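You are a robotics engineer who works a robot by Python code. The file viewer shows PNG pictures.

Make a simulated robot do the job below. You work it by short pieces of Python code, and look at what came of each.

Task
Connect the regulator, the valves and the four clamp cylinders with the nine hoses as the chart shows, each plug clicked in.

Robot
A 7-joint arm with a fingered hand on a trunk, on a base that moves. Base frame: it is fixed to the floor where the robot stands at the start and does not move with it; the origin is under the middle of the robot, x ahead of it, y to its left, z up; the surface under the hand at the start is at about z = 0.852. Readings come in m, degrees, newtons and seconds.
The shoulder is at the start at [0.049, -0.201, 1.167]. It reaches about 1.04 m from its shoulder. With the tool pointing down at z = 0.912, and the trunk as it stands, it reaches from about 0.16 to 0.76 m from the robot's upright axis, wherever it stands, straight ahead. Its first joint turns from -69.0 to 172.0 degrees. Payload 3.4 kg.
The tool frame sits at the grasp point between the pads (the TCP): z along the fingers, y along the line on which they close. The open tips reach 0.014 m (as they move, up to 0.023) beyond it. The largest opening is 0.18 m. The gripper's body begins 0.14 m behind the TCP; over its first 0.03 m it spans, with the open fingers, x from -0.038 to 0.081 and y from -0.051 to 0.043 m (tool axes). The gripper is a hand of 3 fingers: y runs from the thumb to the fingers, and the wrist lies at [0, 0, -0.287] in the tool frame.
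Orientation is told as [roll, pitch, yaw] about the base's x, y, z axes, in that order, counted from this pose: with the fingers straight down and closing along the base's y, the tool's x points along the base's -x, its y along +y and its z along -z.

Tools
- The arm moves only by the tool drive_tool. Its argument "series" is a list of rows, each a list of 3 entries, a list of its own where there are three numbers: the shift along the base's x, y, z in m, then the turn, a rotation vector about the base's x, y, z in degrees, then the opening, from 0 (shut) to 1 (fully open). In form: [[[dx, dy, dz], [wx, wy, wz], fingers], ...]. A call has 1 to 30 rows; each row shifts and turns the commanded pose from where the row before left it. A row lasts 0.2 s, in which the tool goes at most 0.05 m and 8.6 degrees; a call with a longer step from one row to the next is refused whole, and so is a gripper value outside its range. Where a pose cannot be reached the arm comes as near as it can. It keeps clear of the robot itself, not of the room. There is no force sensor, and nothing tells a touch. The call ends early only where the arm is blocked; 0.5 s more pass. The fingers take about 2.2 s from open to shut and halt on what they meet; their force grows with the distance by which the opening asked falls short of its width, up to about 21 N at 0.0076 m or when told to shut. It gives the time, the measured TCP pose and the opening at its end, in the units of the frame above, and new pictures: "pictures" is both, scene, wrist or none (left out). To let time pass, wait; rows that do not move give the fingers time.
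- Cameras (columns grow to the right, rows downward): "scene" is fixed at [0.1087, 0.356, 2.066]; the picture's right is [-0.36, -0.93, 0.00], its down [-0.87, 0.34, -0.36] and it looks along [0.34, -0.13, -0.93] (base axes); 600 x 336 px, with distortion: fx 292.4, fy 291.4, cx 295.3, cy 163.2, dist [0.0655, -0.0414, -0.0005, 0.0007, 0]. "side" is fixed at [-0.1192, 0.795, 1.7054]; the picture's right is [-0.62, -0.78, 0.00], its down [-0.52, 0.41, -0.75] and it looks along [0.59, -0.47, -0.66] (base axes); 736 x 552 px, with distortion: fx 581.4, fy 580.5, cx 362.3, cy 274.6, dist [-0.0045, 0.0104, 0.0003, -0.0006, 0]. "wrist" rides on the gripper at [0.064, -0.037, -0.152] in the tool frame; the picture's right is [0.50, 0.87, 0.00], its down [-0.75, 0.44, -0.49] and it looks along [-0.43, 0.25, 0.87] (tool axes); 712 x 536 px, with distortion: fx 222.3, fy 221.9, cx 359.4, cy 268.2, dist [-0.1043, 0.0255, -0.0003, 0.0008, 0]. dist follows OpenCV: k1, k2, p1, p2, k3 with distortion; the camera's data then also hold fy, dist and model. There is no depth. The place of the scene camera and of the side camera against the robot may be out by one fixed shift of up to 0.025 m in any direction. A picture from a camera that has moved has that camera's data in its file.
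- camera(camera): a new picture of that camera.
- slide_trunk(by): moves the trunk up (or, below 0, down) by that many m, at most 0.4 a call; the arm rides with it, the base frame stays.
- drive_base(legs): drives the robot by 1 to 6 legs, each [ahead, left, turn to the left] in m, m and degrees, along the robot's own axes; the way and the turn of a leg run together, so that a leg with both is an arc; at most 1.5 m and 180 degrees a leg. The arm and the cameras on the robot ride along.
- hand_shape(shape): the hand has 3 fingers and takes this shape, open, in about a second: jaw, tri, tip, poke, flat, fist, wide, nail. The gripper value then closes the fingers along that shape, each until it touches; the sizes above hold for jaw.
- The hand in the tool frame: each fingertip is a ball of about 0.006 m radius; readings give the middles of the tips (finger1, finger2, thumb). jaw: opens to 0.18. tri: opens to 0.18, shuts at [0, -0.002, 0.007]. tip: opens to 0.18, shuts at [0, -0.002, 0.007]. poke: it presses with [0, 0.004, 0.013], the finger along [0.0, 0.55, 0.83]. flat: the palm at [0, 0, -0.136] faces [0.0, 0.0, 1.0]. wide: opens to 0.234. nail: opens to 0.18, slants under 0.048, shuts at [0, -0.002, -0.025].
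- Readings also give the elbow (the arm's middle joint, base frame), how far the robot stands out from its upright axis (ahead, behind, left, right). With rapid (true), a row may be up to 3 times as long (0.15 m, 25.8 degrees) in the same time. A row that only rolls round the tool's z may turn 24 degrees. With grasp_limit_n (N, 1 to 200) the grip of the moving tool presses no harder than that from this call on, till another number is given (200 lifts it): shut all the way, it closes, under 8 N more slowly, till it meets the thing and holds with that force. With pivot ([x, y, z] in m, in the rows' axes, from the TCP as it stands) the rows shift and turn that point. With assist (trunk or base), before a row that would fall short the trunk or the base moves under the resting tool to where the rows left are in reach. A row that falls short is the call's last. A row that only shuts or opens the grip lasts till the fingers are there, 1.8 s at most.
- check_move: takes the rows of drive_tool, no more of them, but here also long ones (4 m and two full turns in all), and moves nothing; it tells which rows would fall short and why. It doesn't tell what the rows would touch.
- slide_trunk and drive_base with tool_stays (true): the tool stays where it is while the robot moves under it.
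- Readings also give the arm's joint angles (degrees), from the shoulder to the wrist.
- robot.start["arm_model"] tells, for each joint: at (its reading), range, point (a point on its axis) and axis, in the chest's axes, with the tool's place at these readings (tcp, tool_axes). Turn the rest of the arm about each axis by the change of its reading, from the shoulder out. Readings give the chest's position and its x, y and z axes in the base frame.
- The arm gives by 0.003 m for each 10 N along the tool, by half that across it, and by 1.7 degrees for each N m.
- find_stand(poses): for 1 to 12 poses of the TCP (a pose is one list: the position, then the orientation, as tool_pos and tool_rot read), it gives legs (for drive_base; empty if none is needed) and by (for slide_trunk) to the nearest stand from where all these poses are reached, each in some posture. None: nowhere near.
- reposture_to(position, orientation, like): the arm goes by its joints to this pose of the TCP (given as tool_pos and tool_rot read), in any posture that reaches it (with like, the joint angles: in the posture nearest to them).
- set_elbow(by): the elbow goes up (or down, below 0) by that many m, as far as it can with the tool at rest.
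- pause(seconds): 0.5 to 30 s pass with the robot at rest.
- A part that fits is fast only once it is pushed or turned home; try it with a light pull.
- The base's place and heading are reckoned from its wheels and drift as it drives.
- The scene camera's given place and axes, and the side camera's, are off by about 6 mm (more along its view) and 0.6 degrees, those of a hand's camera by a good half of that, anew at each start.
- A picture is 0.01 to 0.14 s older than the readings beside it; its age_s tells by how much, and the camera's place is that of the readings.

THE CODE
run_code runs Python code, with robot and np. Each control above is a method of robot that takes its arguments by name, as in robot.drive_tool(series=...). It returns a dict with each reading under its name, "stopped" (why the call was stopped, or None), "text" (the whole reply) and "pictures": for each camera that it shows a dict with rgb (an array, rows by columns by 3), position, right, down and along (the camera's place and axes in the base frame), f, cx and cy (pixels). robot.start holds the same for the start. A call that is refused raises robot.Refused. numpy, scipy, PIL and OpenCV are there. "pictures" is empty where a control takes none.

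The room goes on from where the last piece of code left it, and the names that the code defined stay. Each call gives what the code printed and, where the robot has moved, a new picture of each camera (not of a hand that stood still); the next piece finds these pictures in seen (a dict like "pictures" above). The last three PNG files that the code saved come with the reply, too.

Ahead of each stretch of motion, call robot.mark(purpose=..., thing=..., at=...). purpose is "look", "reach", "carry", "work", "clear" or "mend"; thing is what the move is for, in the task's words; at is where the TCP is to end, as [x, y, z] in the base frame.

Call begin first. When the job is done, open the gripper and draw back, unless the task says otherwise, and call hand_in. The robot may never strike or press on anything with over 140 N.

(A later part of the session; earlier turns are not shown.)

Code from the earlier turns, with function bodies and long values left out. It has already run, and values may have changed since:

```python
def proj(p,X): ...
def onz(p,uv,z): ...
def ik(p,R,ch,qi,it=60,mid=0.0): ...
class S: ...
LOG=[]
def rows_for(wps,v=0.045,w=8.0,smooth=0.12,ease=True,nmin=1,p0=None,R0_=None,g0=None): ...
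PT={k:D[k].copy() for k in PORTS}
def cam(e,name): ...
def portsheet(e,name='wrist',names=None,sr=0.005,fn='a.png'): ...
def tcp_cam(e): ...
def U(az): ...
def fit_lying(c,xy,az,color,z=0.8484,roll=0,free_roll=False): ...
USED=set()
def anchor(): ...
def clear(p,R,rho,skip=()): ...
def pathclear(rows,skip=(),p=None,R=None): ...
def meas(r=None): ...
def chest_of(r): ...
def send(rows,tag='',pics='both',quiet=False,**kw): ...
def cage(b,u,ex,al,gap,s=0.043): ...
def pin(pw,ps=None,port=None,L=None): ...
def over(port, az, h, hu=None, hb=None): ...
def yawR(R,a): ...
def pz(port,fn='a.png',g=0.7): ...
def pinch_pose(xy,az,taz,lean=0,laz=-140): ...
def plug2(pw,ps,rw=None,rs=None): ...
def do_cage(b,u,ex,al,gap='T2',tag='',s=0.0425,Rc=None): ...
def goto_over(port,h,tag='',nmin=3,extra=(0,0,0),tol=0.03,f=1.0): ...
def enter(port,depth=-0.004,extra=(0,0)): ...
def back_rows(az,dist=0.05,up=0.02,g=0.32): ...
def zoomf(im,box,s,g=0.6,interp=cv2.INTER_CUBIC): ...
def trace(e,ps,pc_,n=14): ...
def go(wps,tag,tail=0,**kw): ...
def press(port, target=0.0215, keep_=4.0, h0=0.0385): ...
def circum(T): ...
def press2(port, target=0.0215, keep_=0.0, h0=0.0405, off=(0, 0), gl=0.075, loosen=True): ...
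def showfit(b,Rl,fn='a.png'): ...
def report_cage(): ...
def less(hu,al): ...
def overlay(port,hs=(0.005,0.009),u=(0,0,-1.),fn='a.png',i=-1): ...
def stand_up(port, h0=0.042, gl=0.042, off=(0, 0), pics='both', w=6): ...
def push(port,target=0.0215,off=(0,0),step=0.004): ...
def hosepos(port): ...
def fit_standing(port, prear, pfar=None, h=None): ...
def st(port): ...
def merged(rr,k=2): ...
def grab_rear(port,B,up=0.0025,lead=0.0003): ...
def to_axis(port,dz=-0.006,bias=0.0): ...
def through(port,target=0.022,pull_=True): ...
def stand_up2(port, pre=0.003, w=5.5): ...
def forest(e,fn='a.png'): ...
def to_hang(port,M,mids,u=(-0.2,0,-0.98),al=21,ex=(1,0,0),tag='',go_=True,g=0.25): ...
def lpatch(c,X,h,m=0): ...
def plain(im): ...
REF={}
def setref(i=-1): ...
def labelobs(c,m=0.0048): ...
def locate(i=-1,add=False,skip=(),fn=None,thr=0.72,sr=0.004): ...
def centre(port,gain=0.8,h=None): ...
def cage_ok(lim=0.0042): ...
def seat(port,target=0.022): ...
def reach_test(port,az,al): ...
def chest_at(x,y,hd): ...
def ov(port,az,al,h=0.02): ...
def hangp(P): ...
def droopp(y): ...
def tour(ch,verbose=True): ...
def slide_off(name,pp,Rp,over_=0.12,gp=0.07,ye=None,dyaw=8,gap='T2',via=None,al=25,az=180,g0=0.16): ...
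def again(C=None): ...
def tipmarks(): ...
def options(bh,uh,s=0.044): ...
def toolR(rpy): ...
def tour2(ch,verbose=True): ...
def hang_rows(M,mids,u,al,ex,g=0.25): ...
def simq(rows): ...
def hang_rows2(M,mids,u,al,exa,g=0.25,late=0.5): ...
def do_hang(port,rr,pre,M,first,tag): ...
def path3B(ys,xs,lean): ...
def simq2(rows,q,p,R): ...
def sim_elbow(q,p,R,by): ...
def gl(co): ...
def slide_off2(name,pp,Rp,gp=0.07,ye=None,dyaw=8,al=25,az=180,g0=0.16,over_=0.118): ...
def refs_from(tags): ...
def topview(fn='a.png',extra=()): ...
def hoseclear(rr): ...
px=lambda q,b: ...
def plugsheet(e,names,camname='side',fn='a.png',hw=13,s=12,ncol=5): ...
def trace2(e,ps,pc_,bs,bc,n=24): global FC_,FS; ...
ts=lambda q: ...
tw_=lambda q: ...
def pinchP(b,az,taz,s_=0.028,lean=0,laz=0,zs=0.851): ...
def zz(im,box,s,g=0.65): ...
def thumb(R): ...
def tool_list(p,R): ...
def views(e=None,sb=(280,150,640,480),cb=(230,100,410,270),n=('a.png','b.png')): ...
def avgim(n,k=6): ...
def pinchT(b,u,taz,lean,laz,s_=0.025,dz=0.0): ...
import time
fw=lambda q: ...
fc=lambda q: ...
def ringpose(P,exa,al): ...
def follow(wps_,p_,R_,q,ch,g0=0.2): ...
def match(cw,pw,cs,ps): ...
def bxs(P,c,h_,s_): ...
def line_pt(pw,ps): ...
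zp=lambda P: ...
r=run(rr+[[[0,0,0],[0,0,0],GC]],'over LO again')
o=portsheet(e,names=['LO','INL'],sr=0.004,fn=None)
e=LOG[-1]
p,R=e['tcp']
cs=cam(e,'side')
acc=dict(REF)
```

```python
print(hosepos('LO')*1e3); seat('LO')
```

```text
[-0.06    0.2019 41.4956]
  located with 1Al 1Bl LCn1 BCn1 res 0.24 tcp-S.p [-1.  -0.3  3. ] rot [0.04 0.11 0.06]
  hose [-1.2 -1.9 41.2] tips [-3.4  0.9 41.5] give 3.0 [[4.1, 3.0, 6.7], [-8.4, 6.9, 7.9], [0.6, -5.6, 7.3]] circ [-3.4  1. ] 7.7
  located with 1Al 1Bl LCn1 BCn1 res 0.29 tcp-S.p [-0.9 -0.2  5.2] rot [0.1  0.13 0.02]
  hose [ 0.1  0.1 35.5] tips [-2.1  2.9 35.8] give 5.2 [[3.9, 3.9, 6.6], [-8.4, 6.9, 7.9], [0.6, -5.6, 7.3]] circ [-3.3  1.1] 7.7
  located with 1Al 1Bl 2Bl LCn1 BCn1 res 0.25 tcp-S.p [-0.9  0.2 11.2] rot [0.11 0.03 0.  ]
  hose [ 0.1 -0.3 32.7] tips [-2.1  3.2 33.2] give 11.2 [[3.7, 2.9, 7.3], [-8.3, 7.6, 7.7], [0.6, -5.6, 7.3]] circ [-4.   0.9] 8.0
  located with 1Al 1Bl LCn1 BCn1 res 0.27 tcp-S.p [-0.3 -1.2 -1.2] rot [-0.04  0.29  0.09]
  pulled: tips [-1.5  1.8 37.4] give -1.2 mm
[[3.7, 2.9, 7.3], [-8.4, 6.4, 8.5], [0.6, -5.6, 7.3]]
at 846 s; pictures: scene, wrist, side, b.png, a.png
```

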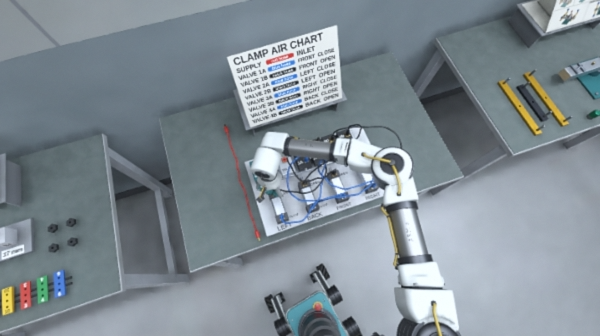

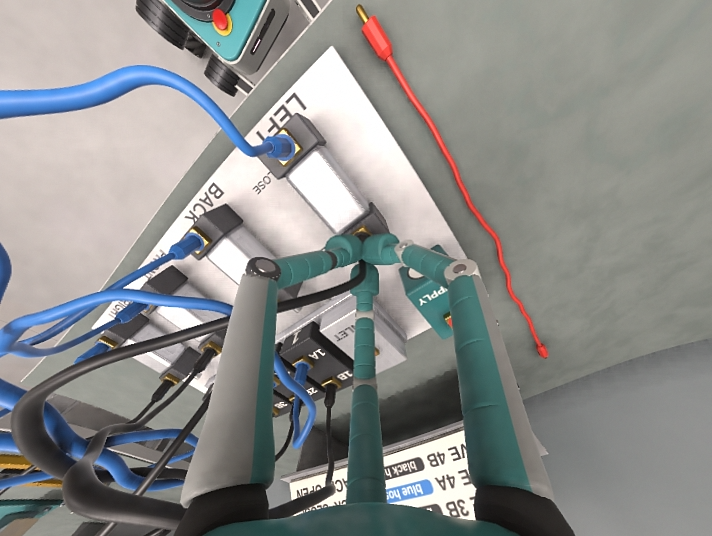

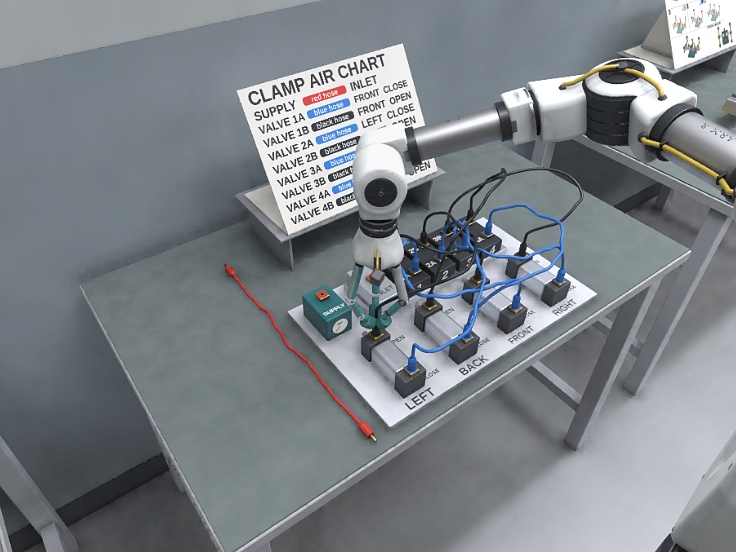

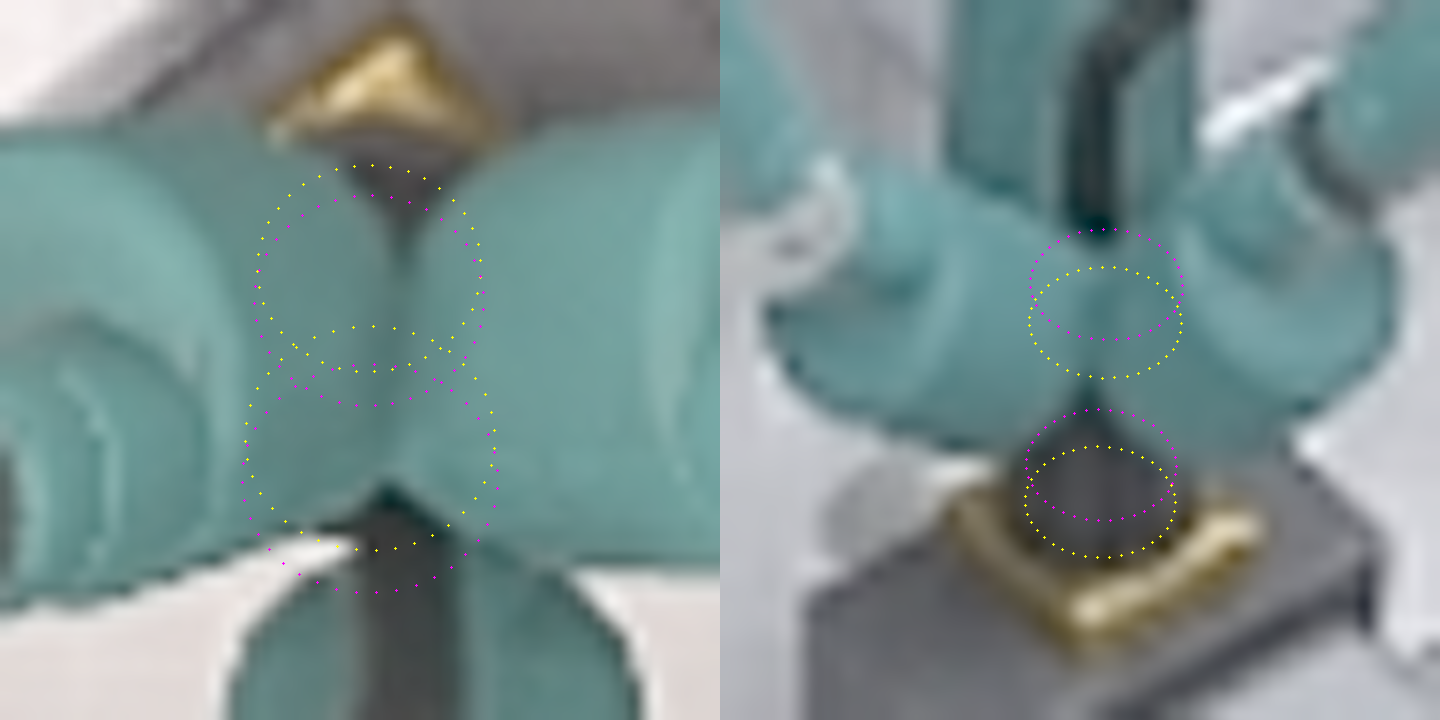

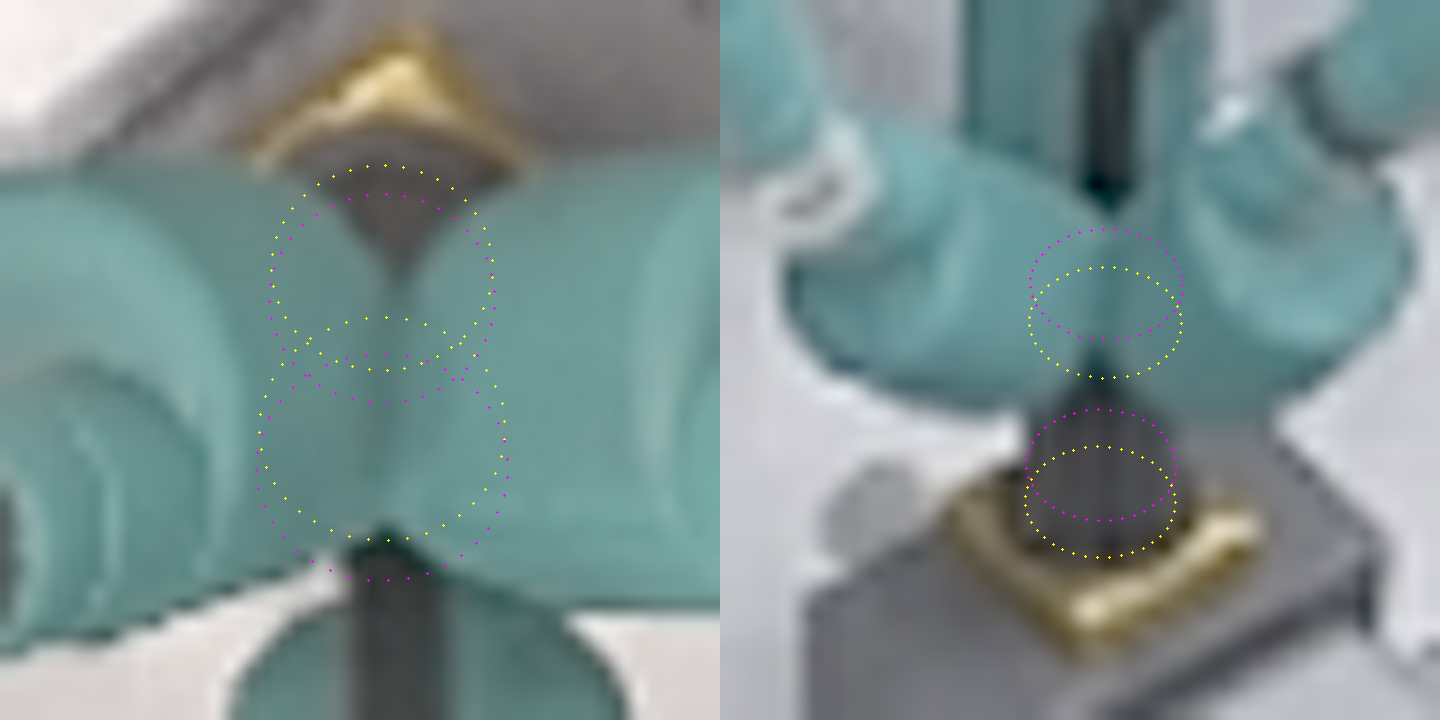

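```python
USED.add('LO')
hu_=np.array([0.26,0.15,0.954]); hb_=np.array([0.012,0.007,0.051]); ch0=chest_of(S.r); print(S.r['robot x, y, heading'])
for stn in ((-0.156,0.3515,7.3),(-0.066,0.36,7.3),(-0.03,0.37,7.3),(-0.03,0.40,7.3)):
    ch=chest_at(*stn); print(stn)
    for port,az in (('SUP',110),('SUP',125),('INL',75),('INL',60)):
        p_,R_=over(port,az,-0.005,hu=hu_,hb=hb_); q,er=ik(p_,R_,ch,np.array([80,20,-95,50,-80,90,-70.]),it=80,mid=0.05); print('   ',port,az,q.round(),round(er,4),'clear %.0f %s'%(clear(p_,R_,0.008,skip=('p'+port,))[0]*1e3,clear(p_,R_,0.008,skip=('p'+port,))[1]))
for port,az in (('SUP',110),('INL',75)):
    p_,R_=over(port,az,-0.005,hu=hu_,hb=hb_); print(port,robot.find_stand(poses=[tool_list(p_,R_)])['text'][:300])
```

```text
[-0.1558, 0.3512, 7.3]
(-0.156, 0.3515, 7.3)
    SUP 110 [  83.   -1. -147.    2.  -25.   97. -102.] 0.0574 clear 38 supply
    SUP 125 [  84.   -3. -147.    2.  -29.   97. -115.] 0.063 clear 38 supply
    INL 75 [ 81.  16. -92.  11. -74.  92. -74.] 0.0001 clear 38 inlet
    INL 60 [ 80.  24. -91.  28. -74.  86. -53.] 0.0001 clear 38 inlet
(-0.066, 0.36, 7.3)
    SUP 110 [ 83.  14. -95.  34. -79.  94. -84.] 0.0 clear 38 supply
    SUP 125 [ 83.  10. -96.  30. -81.  97. -99.] 0.0001 clear 38 supply
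    INL 75 [ 80.  38. -91.  57. -76.  85. -51.] 0.0 clear 38 inlet
    INL 60 [ 79.  42. -91.  63. -76.  80. -36.] 0.0 clear 38 inlet
(-0.03, 0.37, 7.3)
    SUP 110 [ 82.  22. -94.  50. -79.  92. -76.] 0.0 clear 38 supply
    SUP 125 [ 83.  18. -96.  47. -81.  95. -90.] 0.0 clear 38 supply
    INL 75 [ 80.  44. -92.  68. -77.  83. -47.] 0.0 clear 38 inlet
    INL 60 [ 79.  48. -91.  73. -77.  79. -32.] 0.0001 clear 38 inlet
(-0.03, 0.4, 7.3)
    SUP 110 [ 83.  25. -94.  52. -79.  93. -77.] 0.0 clear 38 supply
    SUP 125 [ 83.  22. -96.  50. -81.  95. -91.] 0.0 clear 38 supply
    INL 75 [ 79.  47. -92.  68. -77.  84. -50.] 0.0 clear 38 inlet
    INL 60 [ 79.  50. -91.  72. -77.  79. -35.] 0.0001 clear 38 inlet
SUP legs: [[0.225, 0.0, 0.0]]
by: 0.0
INL legs: [[0.15, 0.0, 0.0]]
by: 0.0
at 846 s; pictures: scene, wrist, side
```

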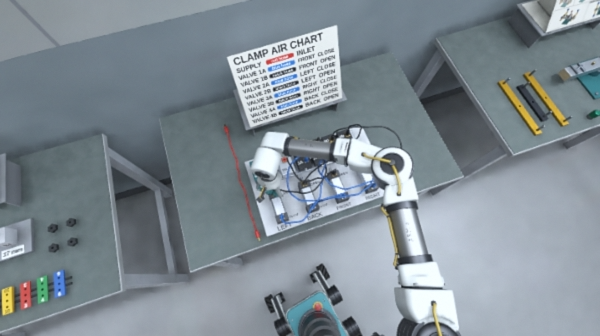

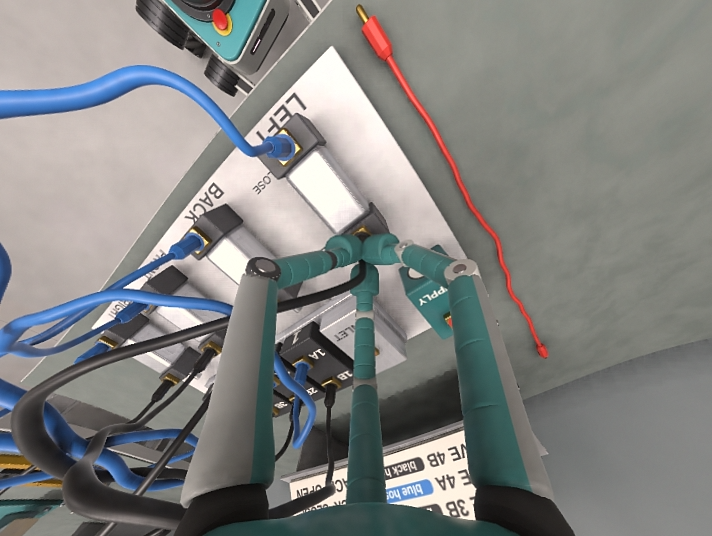

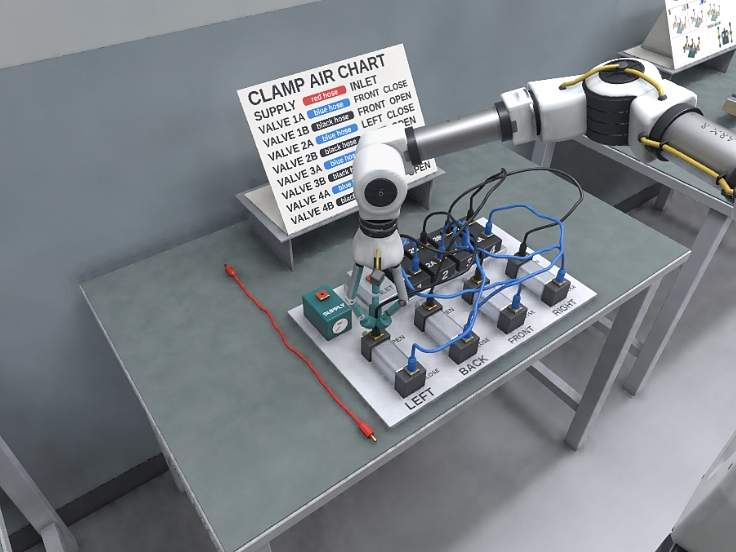

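```python
e=LOG[-1]; cw=e['cam']; cs=cam(e,'side')
Xr=onz(cs,np.array([(375.5,440),(360,423),(340,402),(322,380),(311,364),(297,353),(284,339),(275,320),(262,306),(247,292),(235,277),(225,265)],float),0.845); print(Xr.round(3)); print('length',np.linalg.norm(np.diff(Xr,axis=0),axis=1).sum())
bR,RlR,azR=fit_lying(cw,[0.2925,0.451],179,'r',z=0.8476); print(bR,azR); showfit(bR,RlR)
pp,Rp=pinch_pose(bR[:2],azR,-76); pre=pp+[0,0,0.035]
rows,p1,w1=back_rows(80,0.045,up=0.015,g=0.3); Ra=S.R.copy(); th0=thumb(Ra); da=-((th0-(-76))%360); print(th0,da)
wps=[w1,([0.435,0.43,0.99],yawR(Ra,-25),0.25,0.03),([0.40,0.47,0.99],yawR(Ra,-110),0.2,0.03),([0.35,0.47,0.96],yawR(Ra,-200),0.18,0.03),(pre+[0,0,0.015],Rp,0.16,0.03),(pre,Rp,0.16,0.015)]
rr=rows+rows_for(wps,p0=p1,g0=0.3,smooth=0.06,w=20); print(len(rr)); pathclear(rr); Q,E=simq(rr); print(Q[::3].round().astype(int),E.max())
print([ (round(np.linalg.norm(x[1]),1),round(np.hypot(*x[1][:2]),2),round(np.linalg.norm(x[0]),3)) for x in rr])
try: print(robot.check_move(series=rr)['text'][:400])
except Exception as ex: print(ex)
```

```text
[[0.292 0.449 0.845]
 [0.335 0.449 0.845]
 [0.391 0.45  0.845]
 [0.45  0.446 0.845]
 [0.494 0.441 0.845]
 [0.532 0.447 0.845]
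 [0.578 0.447 0.845]
 [0.633 0.433 0.845]
 [0.684 0.433 0.845]
 [0.74  0.436 0.845]
 [0.798 0.433 0.845]
 [0.848 0.43  0.845]]
length 0.5584218108556225
[0.2906 0.4502 0.8476] 179.75864455288854
199.91077852704692 -275.9107785270469
21
  least clearance 29.1 mm ('board', 48) row 20 of 21
[[  91   29 -108   76  -85   74 -146]
 [  91   25 -106   72  -84   75 -146]
 [  93   17 -105   69  -82   77 -111]
 [  94   14 -107   71  -81   76  -48]
 [  95   14 -109   75  -81   73   16]
 [  95   14 -112   81  -82   70   80]
 [  93   15 -116   86  -85   65  143]] 0.0001405622594634302
[(np.float64(0.0), np.float64(0.0), np.float64(0.002)), (np.float64(0.0), np.float64(0.0), np.float64(0.005)), (np.float64(0.0), np.float64(0.0), np.float64(0.01)), (np.float64(0.0), np.float64(0.0), np.float64(0.02)), (np.float64(2.7), np.float64(0.0), np.float64(0.021)), (np.float64(12.4), np.float64(0.0), np.float64(0.028)), (np.float64(15.7), np.float64(0.0), np.float64(0.023)), (np.float64(19.4), np.float64(0.0), np.float64(0.013)), (np.float64(19.7), np.float64(0.0), np.float64(0.012)), (np.float64(19.7), np.float64(0.0), np.float64(0.012)), (np.float64(19.7), np.float64(0.0), np.float64(0.012)), (np.float64(19.7), np.float64(0.0), np.float64(0.012)), (np.float64(19.7), np.float64(0.0), np.float64(0.013)), (np.float64(19.7), np.float64(0.0), np.float64(0.013)), (np.float64(19.7), np.float64(0.0), np.float64(0.013)), (np.float64(19.7), np.float64(0.01), np.float64(0.014)), (np.float64(19.7), np.float64(0.02), np.float64(0.018)), (np.float64(19.7), np.float64(0.02), np.float64(0.018)), (np.float64(19.3), np.float64(0.02), np.float64(0.018)), (np.float64(9.5), np.float64(0.01), np.float64(0.015)), (np.float64(0.3), np.float64(0.0), np.float64(0.007))]
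every row is in reach
fingertips at the last pose, as now bent (base frame): [[0.31, 0.454, 0.882], [0.32, 0.461, 0.881], [0.316, 0.447, 0.881]]
at 846 s; pictures: scene, wrist, side, a.png
```

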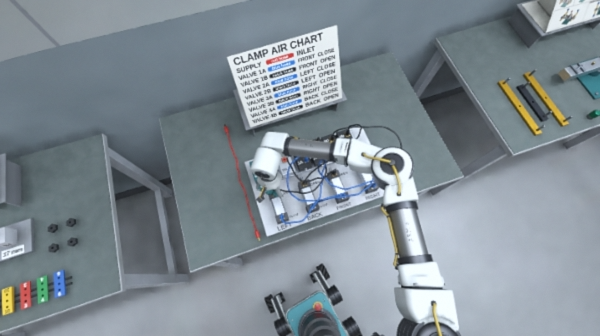

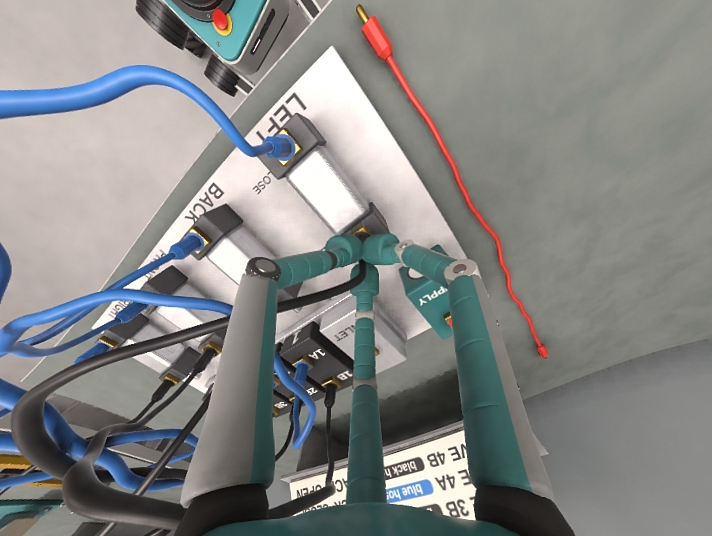

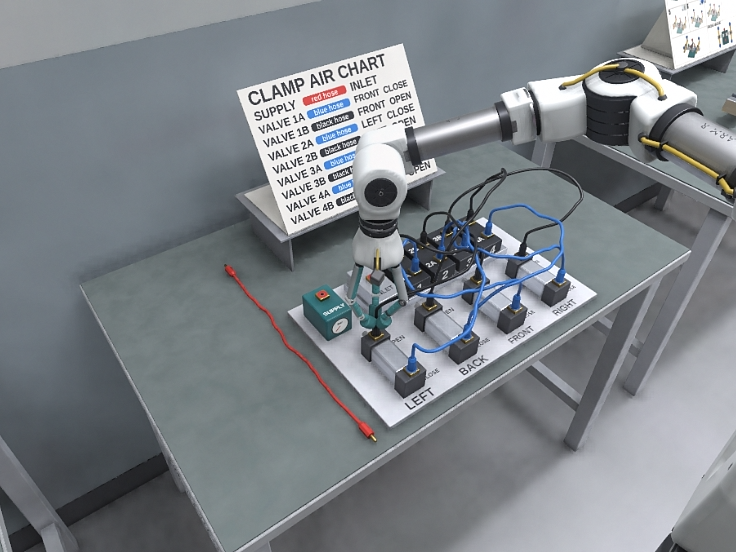

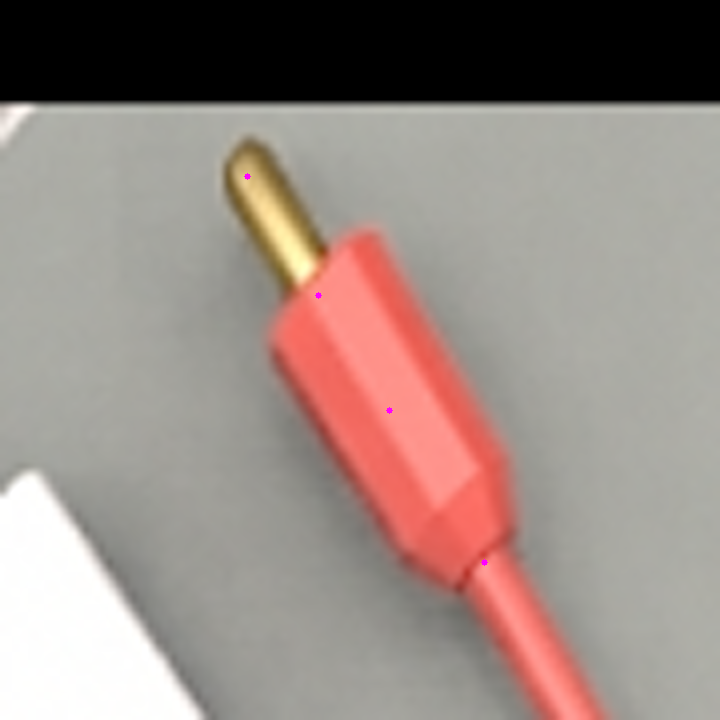

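```python
robot.mark(purpose='clear',thing='plug in LEFT OPEN',at=[0.435,0.43,0.99])
r=send(rr[:6],'leaving LO',pics=None)
if not r['stopped']:
    robot.mark(purpose='reach',thing='near plug of the red hose',at=pp.tolist())
    try:
        send(rr[6:]+[[[0,0,0],[0,0,0],0.16]],'pre red')
        e=LOG[-1]; e['cam']=cam(e,'wrist'); e['tcp']=tcp_cam(e); bR,RlR,azR=fit_lying(e['cam'],bR[:2],azR,'r',z=0.8476); print(bR,azR); showfit(bR,RlR); views(n=('b.png','c.png'))
    except robot.Refused as ex: print('refused',ex)
```

```text
Traceback (most recent call last):
  File "code434", line 2, in <module>
    r=send(rr[:6],'leaving LO',pics=None)
  File "code94", line 26, in send
    r=robot.drive_tool(series=cmd,**(dict(pictures=pics) if last and pics else {}),**kw)
Refused: row 6 steps farther than a row can; nothing moved
at 846 s; pictures: scene, wrist, side
```

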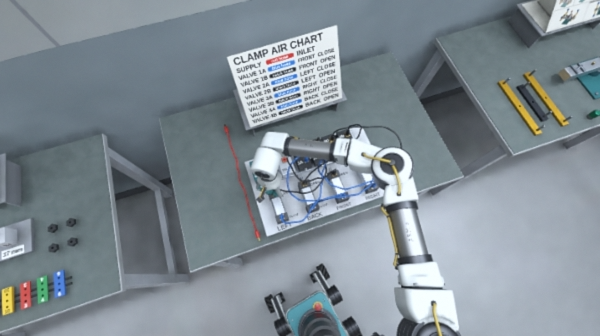

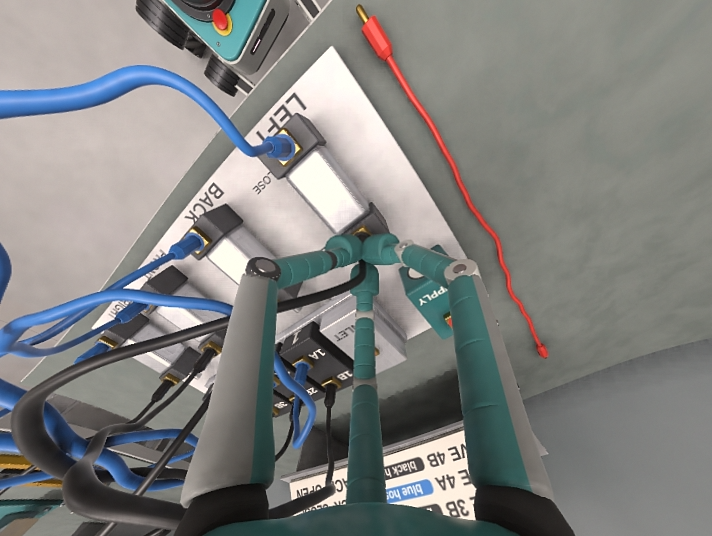

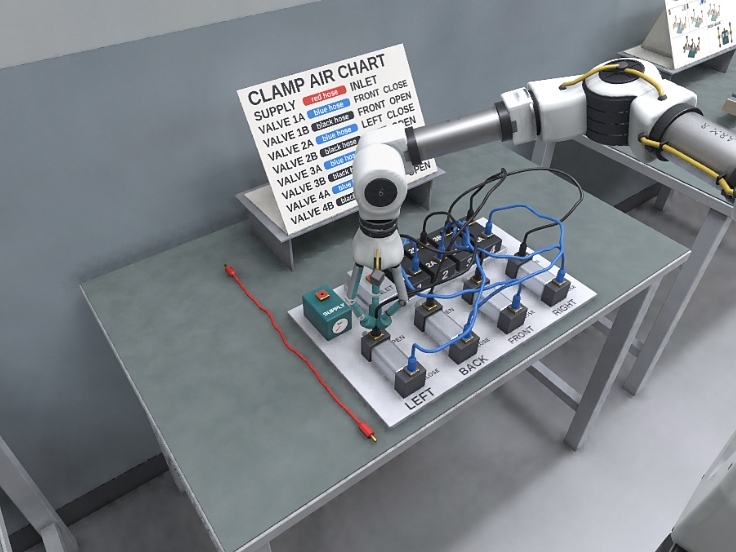

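```python
print(S.p,S.g,meas()[0],p1,thumb(S.R))
```

```text
[0.4364 0.3344 0.9519] 0.005 [0.4343 0.334  0.9504] [0.4371 0.3383 0.9529] 199.91077852704692
at 846 s; pictures: none, as the robot has not moved
```

```python
rows,p1,w1=back_rows(80,0.045,up=0.015,g=0.3); Ra=S.R.copy()
wps=[w1,([0.435,0.43,0.99],yawR(Ra,-30),0.25,0.03),([0.40,0.465,0.985],yawR(Ra,-110),0.2,0.03),([0.355,0.465,0.95],yawR(Ra,-200),0.18,0.03),(pre+[0,0,0.008],Rp,0.16,0.03),(pre,Rp,0.16,0.015)]
rr=rows+rows_for(wps,p0=p1,g0=0.3,smooth=0.06,w=8.45); print(len(rr),max(np.linalg.norm(x[1]) for x in rr)); pathclear(rr)
o=robot.check_move(series=merged(rr)); print(o['text'][:100])
if 'every row' in o['text']:
    robot.mark(purpose='clear',thing='plug in LEFT OPEN',at=[0.435,0.43,0.99])
    k=max(8,len(rr)+1-30); r=send(rr[:k],'leaving LO',pics=None)
    if not r['stopped']:
        robot.mark(purpose='reach',thing='near plug of the red hose',at=pp.tolist())
        send(rr[k:]+[[[0,0,0],[0,0,0],0.16]],'pre red')
        e=LOG[-1]; e['cam']=cam(e,'wrist'); e['tcp']=tcp_cam(e); bR,RlR,azR=fit_lying(e['cam'],bR[:2],azR,'r',z=0.8476); print(bR,azR); showfit(bR,RlR); views(n=('b.png','c.png'))
```

```text
39 8.346068145586129
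  least clearance 29.1 mm ('board', 48) row 38 of 39
every row is in reach
fingertips at the last pose, as now bent (base frame): [[0.31, 0.454, 0.882], 
t 848.3 stop None pos [0.4273 0.4364 0.9894] err [-2.2  0.9  0.2] rot [ 0.1  0.3 -0.2] w 0.0440 q [92, 17, -105, 69, -83, 77, -98] tips [[23.5, 13.8, 6.9], [-23.8, 13.9, 7.0], [0.2, -28.1, 7.1]]
t 854.8 stop None pos [0.3126 0.4553 0.8904] err [-1.8  2.3  1.8] rot [-0.2  0.1 -0.2] w 0.0296 q [91, 13, -119, 85, -87, 62, 154] tips [[18.2, 9.9, 7.1], [-19.0, 9.3, 6.9], [0.4, -20.7, 7.1]]
[0.2896 0.4524 0.8476] 179.2603603007003
at 855 s; pictures: scene, wrist, side, a.png, b.png, c.png
```

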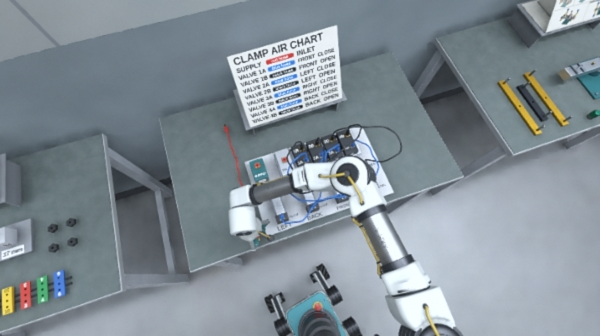

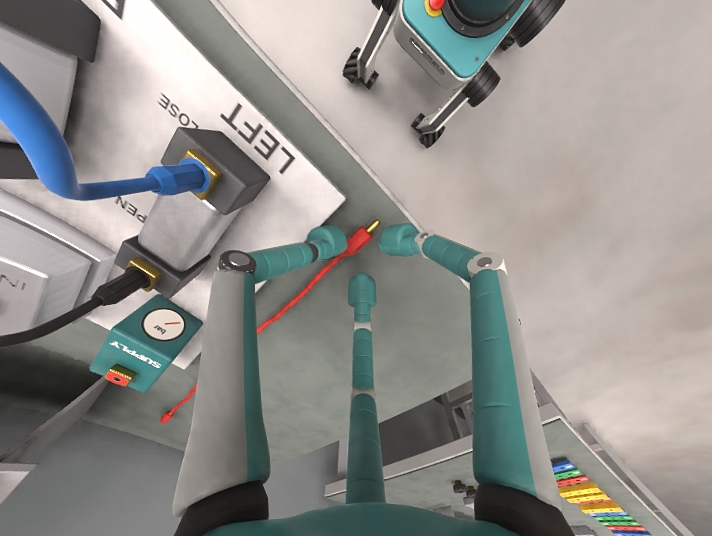

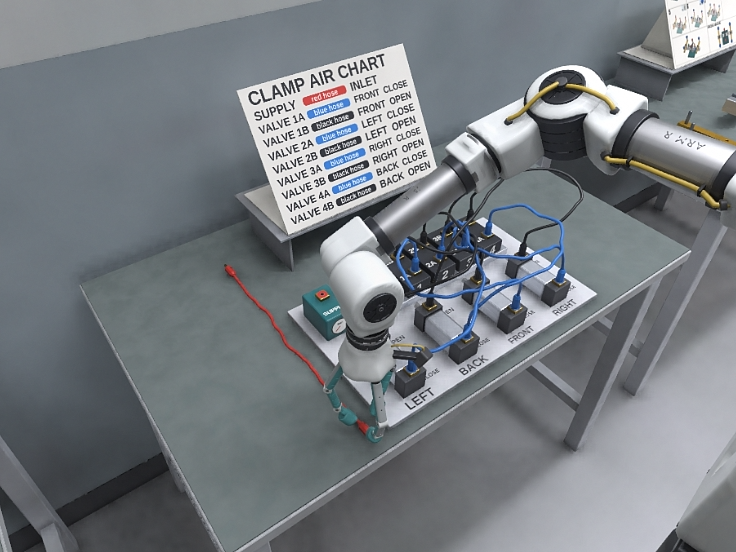

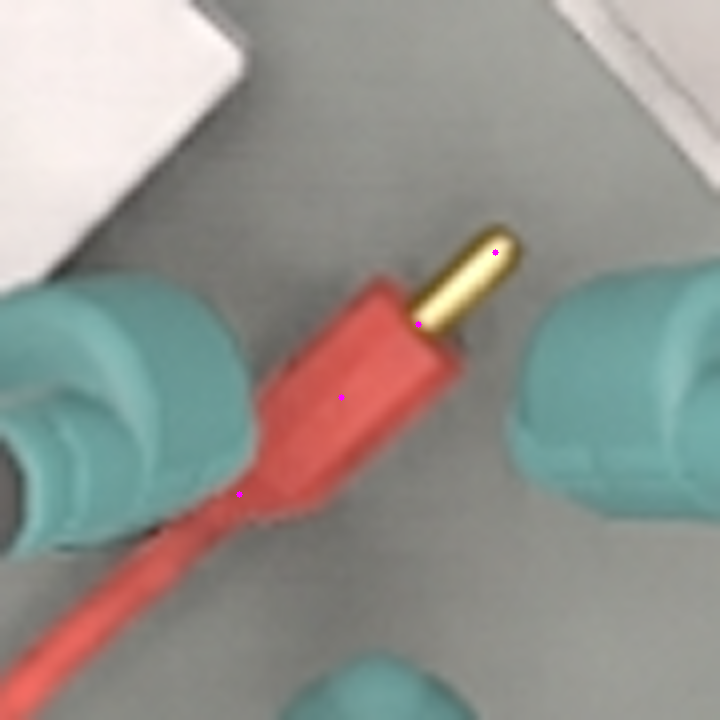

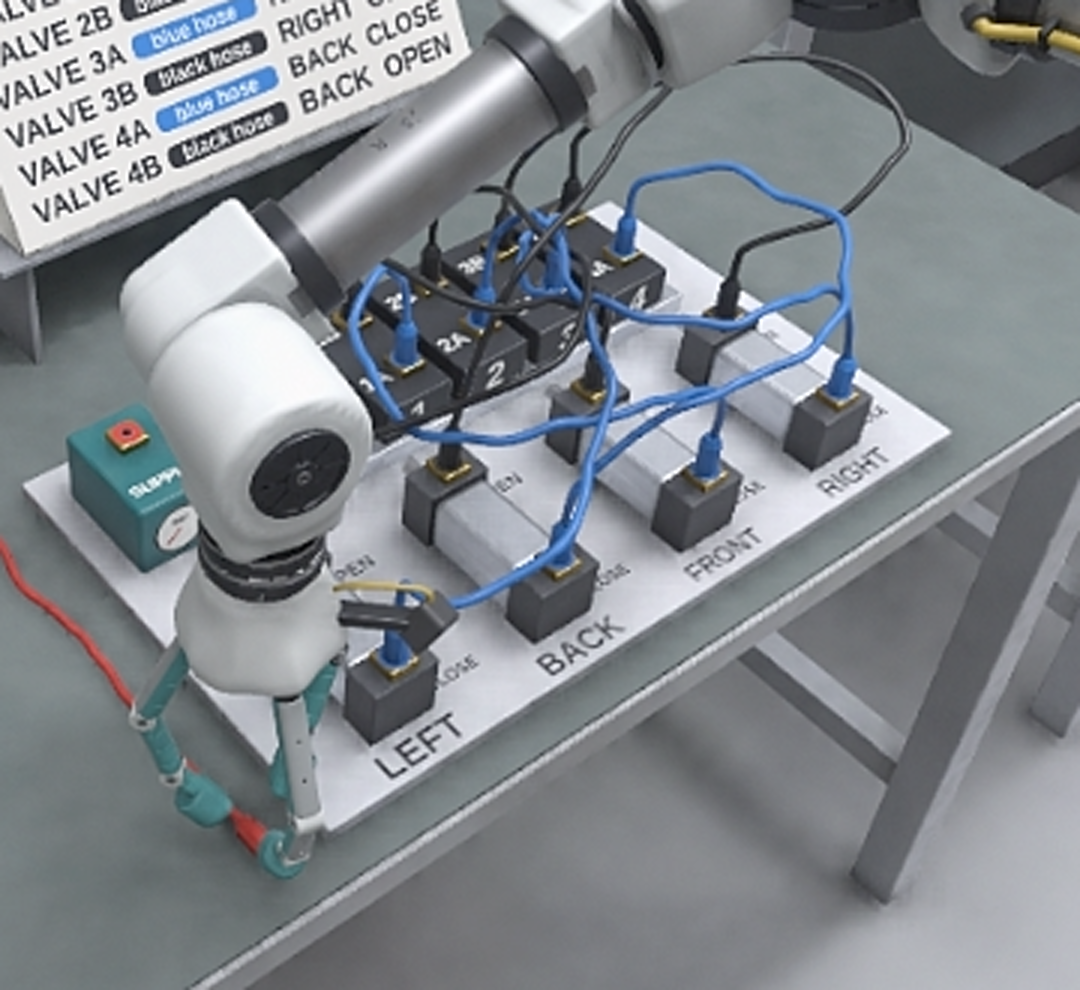

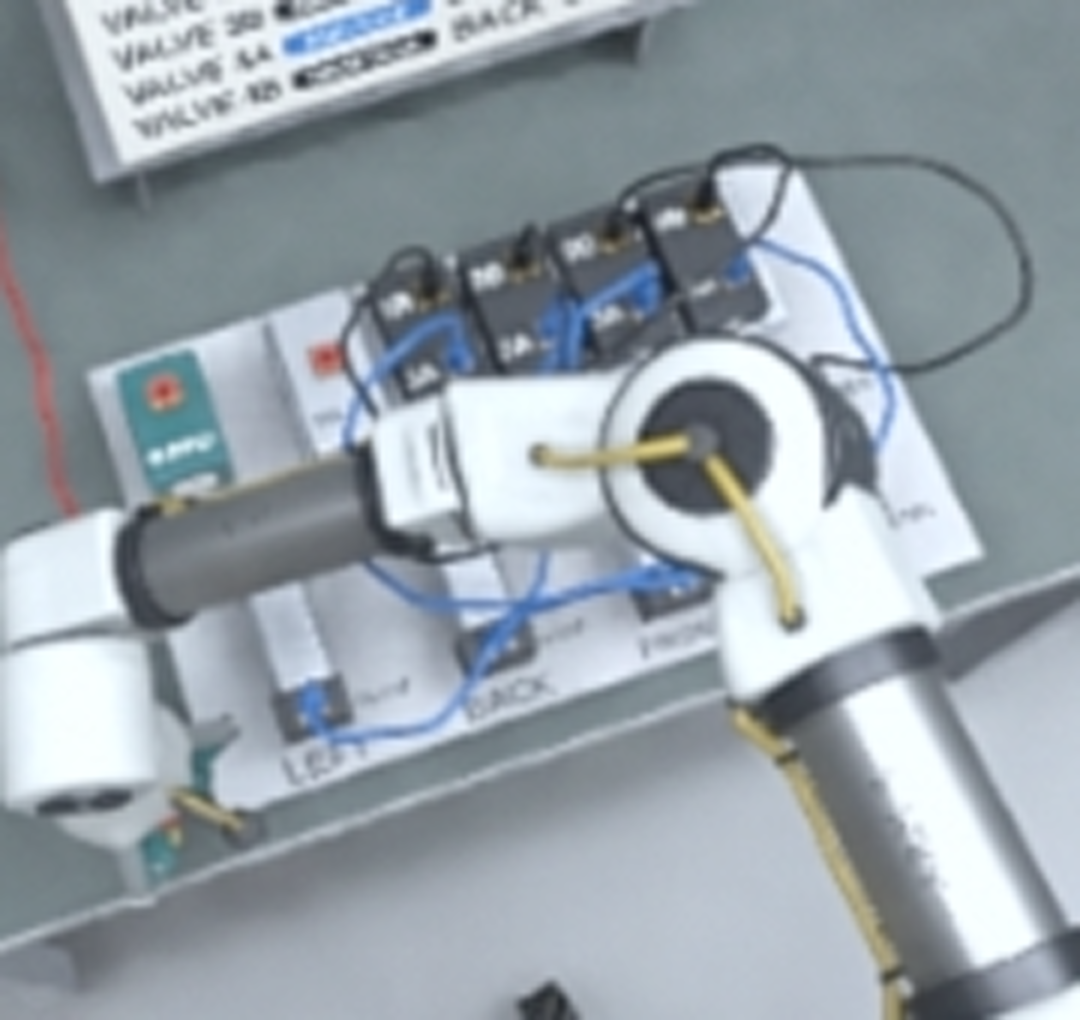

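```python
anchor(); pp,Rp=pinch_pose(bR[:2]+[0,0.0003],azR,-76); print(pp,S.p,clear(pp,Rp,0.018))
robot.mark(purpose='reach',thing='near plug of the red hose',at=pp.tolist())
slide_off2('red',pp,Rp,g0=0.14,dyaw=8,ye=0.452)
time.sleep(1.0); again(); tipmarks()
```

```text
[0.3134 0.4553 0.8536] [0.3112 0.4546 0.8903] (np.float64(-0.0008999999999998957), 'table', 0)
t 857.3 stop None pos [0.3128 0.4562 0.8524] err [-0.6  0.9 -2.2] rot [-0.3  0.2 -0.1] w 0.0184 q [88, 12, -120, 82, -88, 60, 153] tips [[8.0, 5.9, 4.8], [-5.9, 4.7, 4.6], [-0.2, -14.0, 6.0]]
  least clearance 32.6 mm ('table', 57) row 4 of 7
t 863.2 stop None pos [0.2003 0.4475 0.8304] err [ 1.2 -1.5 -2.3] rot [-0.3  0.  -0.2] w 0.0356 q [81, 15, -116, 87, -82, 64, 136] tips [[20.4, 11.8, 6.7], [-20.7, 11.4, 7.3], [-0.9, -23.5, 7.2]]
  tips in side zoom [[1225.0, 283.0], [934.0, 215.0], [1156.0, 43.0]] r 45
at 863 s; pictures: scene, wrist, side, a.png
```

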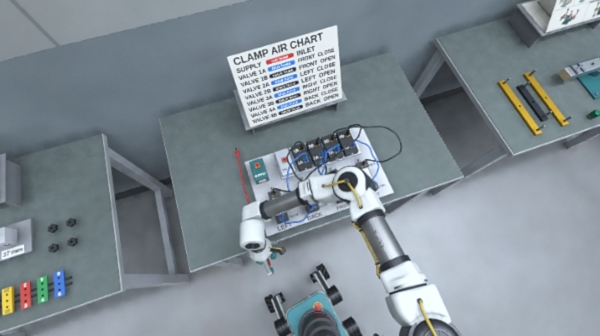

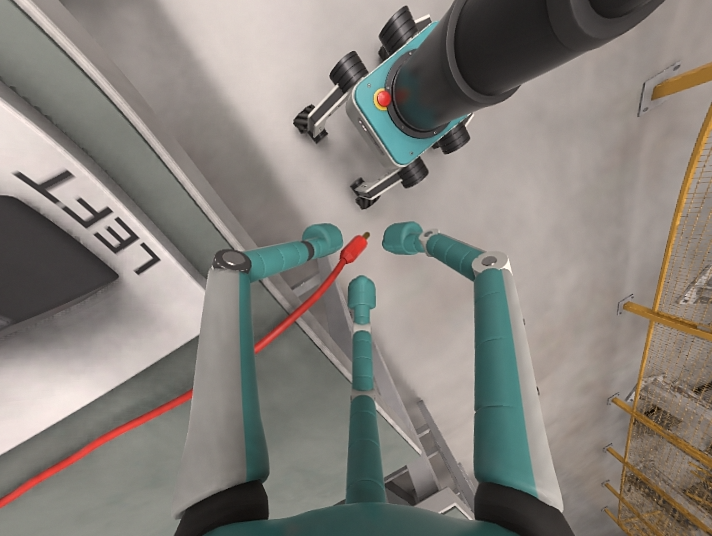

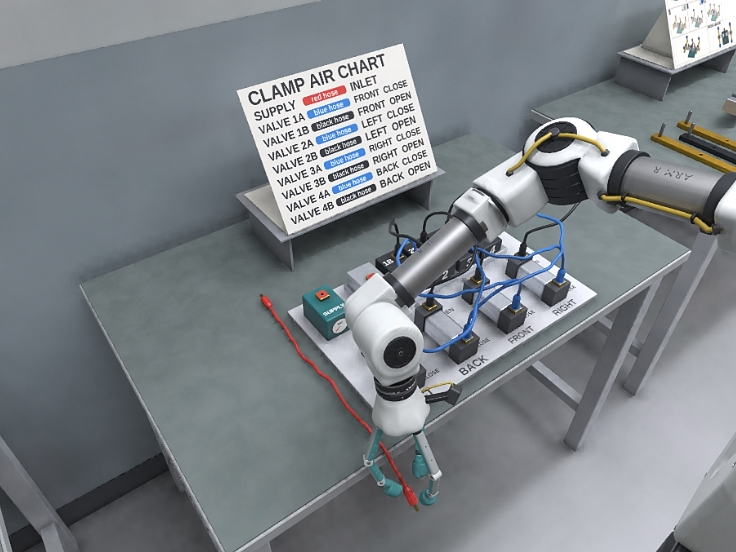

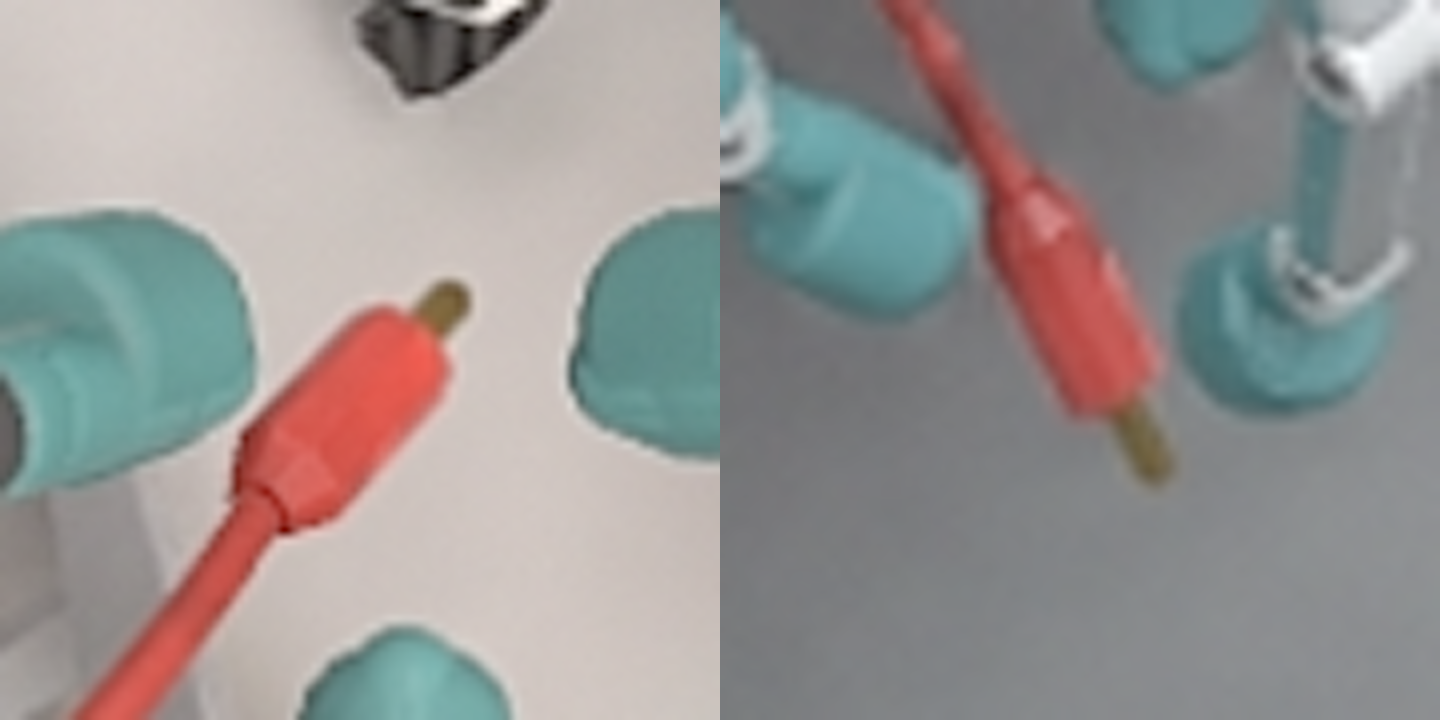

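```python
S.az0,S.pit0=180,45; bh,uh=plug2((450,300),(1149,461),rw=(260,508),rs=(1017,185)); options(bh,uh)
```

```text
ball [0.1823 0.4499 0.7785] az 178 pitch 40 res [-0.4, 0.7, 1.2, 0.4, 0.0, -0.0, -0.0, -0.0, -0.0, -0.2]
[0.0025 0.0048 0.0577] [0.4818 0.3096 0.8198] 34.936843942372015
20 [(10, -13, 23), (0, -5, 15), (-10, -9, 20), (-20, -16, 32)]
24 [(10, -10, 20), (0, -2, 11), (-10, -7, 17), (-20, -14, 30)]
28 [(10, -7, 19), (0, 2, 7), (-10, -4, 15), (-20, -11, 29)]
at 863 s; pictures: none, as the robot has not moved
```

```python
for al in (28,30,32):
    pc,Rc=cage(bh,uh,U(-1),al,'T2',s=0.0438); print(al,clear(pc,Rc,0.018),clear(pc,Rc,0.008),Rc[:,2].round(2))
pc,Rc=cage(bh,uh,U(-1),30,'T2',s=0.0438); o=robot.check_move(series=rows_for([(pc,Rc,0.15)])); print(o['text'][:100])
if 'every row' in o['text']: do_cage(bh,uh,U(-1),30,tag='red 1',s=0.0438); report_cage(); pz(None)
```

```text
28 (np.float64(0.0036560472099403185), 'table', 60) (np.float64(0.006706835422346054), 'table', 60) [-0.37  0.03 -0.93]
30 (np.float64(0.005803124239316335), 'table', 60) (np.float64(0.008736241893225177), 'table', 60) [-0.34  0.03 -0.94]
32 (np.float64(0.00761010835775502), 'table', 59) (np.float64(0.01078405891479324), 'table', 60) [-0.31  0.03 -0.95]
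every row is in reach
fingertips at the last pose, as now bent (base frame): [[0.195, 0.446, 0.814],
  least clearance 5.9 mm ('table', 60) row 2 of 5
t 865.6 stop None pos [0.2171 0.4506 0.8105] err [-1.1  2.3 -2.8] rot [-0.1  0.2 -0.2] w 0.0001 q [76, 16, -115, 78, -77, 65, 126] tips [[5.2, 3.0, 7.5], [-8.1, 6.2, 8.0], [0.0, -6.8, 9.2]]
  rho [6.5 8.9 7.7]
  tips [[5.2, 3.0, 7.5], [-8.1, 6.2, 8.0], [0.0, -6.8, 9.2]] circ [-2.4  0.7] 7.9
  predicted ball px [440 264]  predicted ball px [1166  517]
at 866 s; pictures: scene, wrist, side, a.png
```

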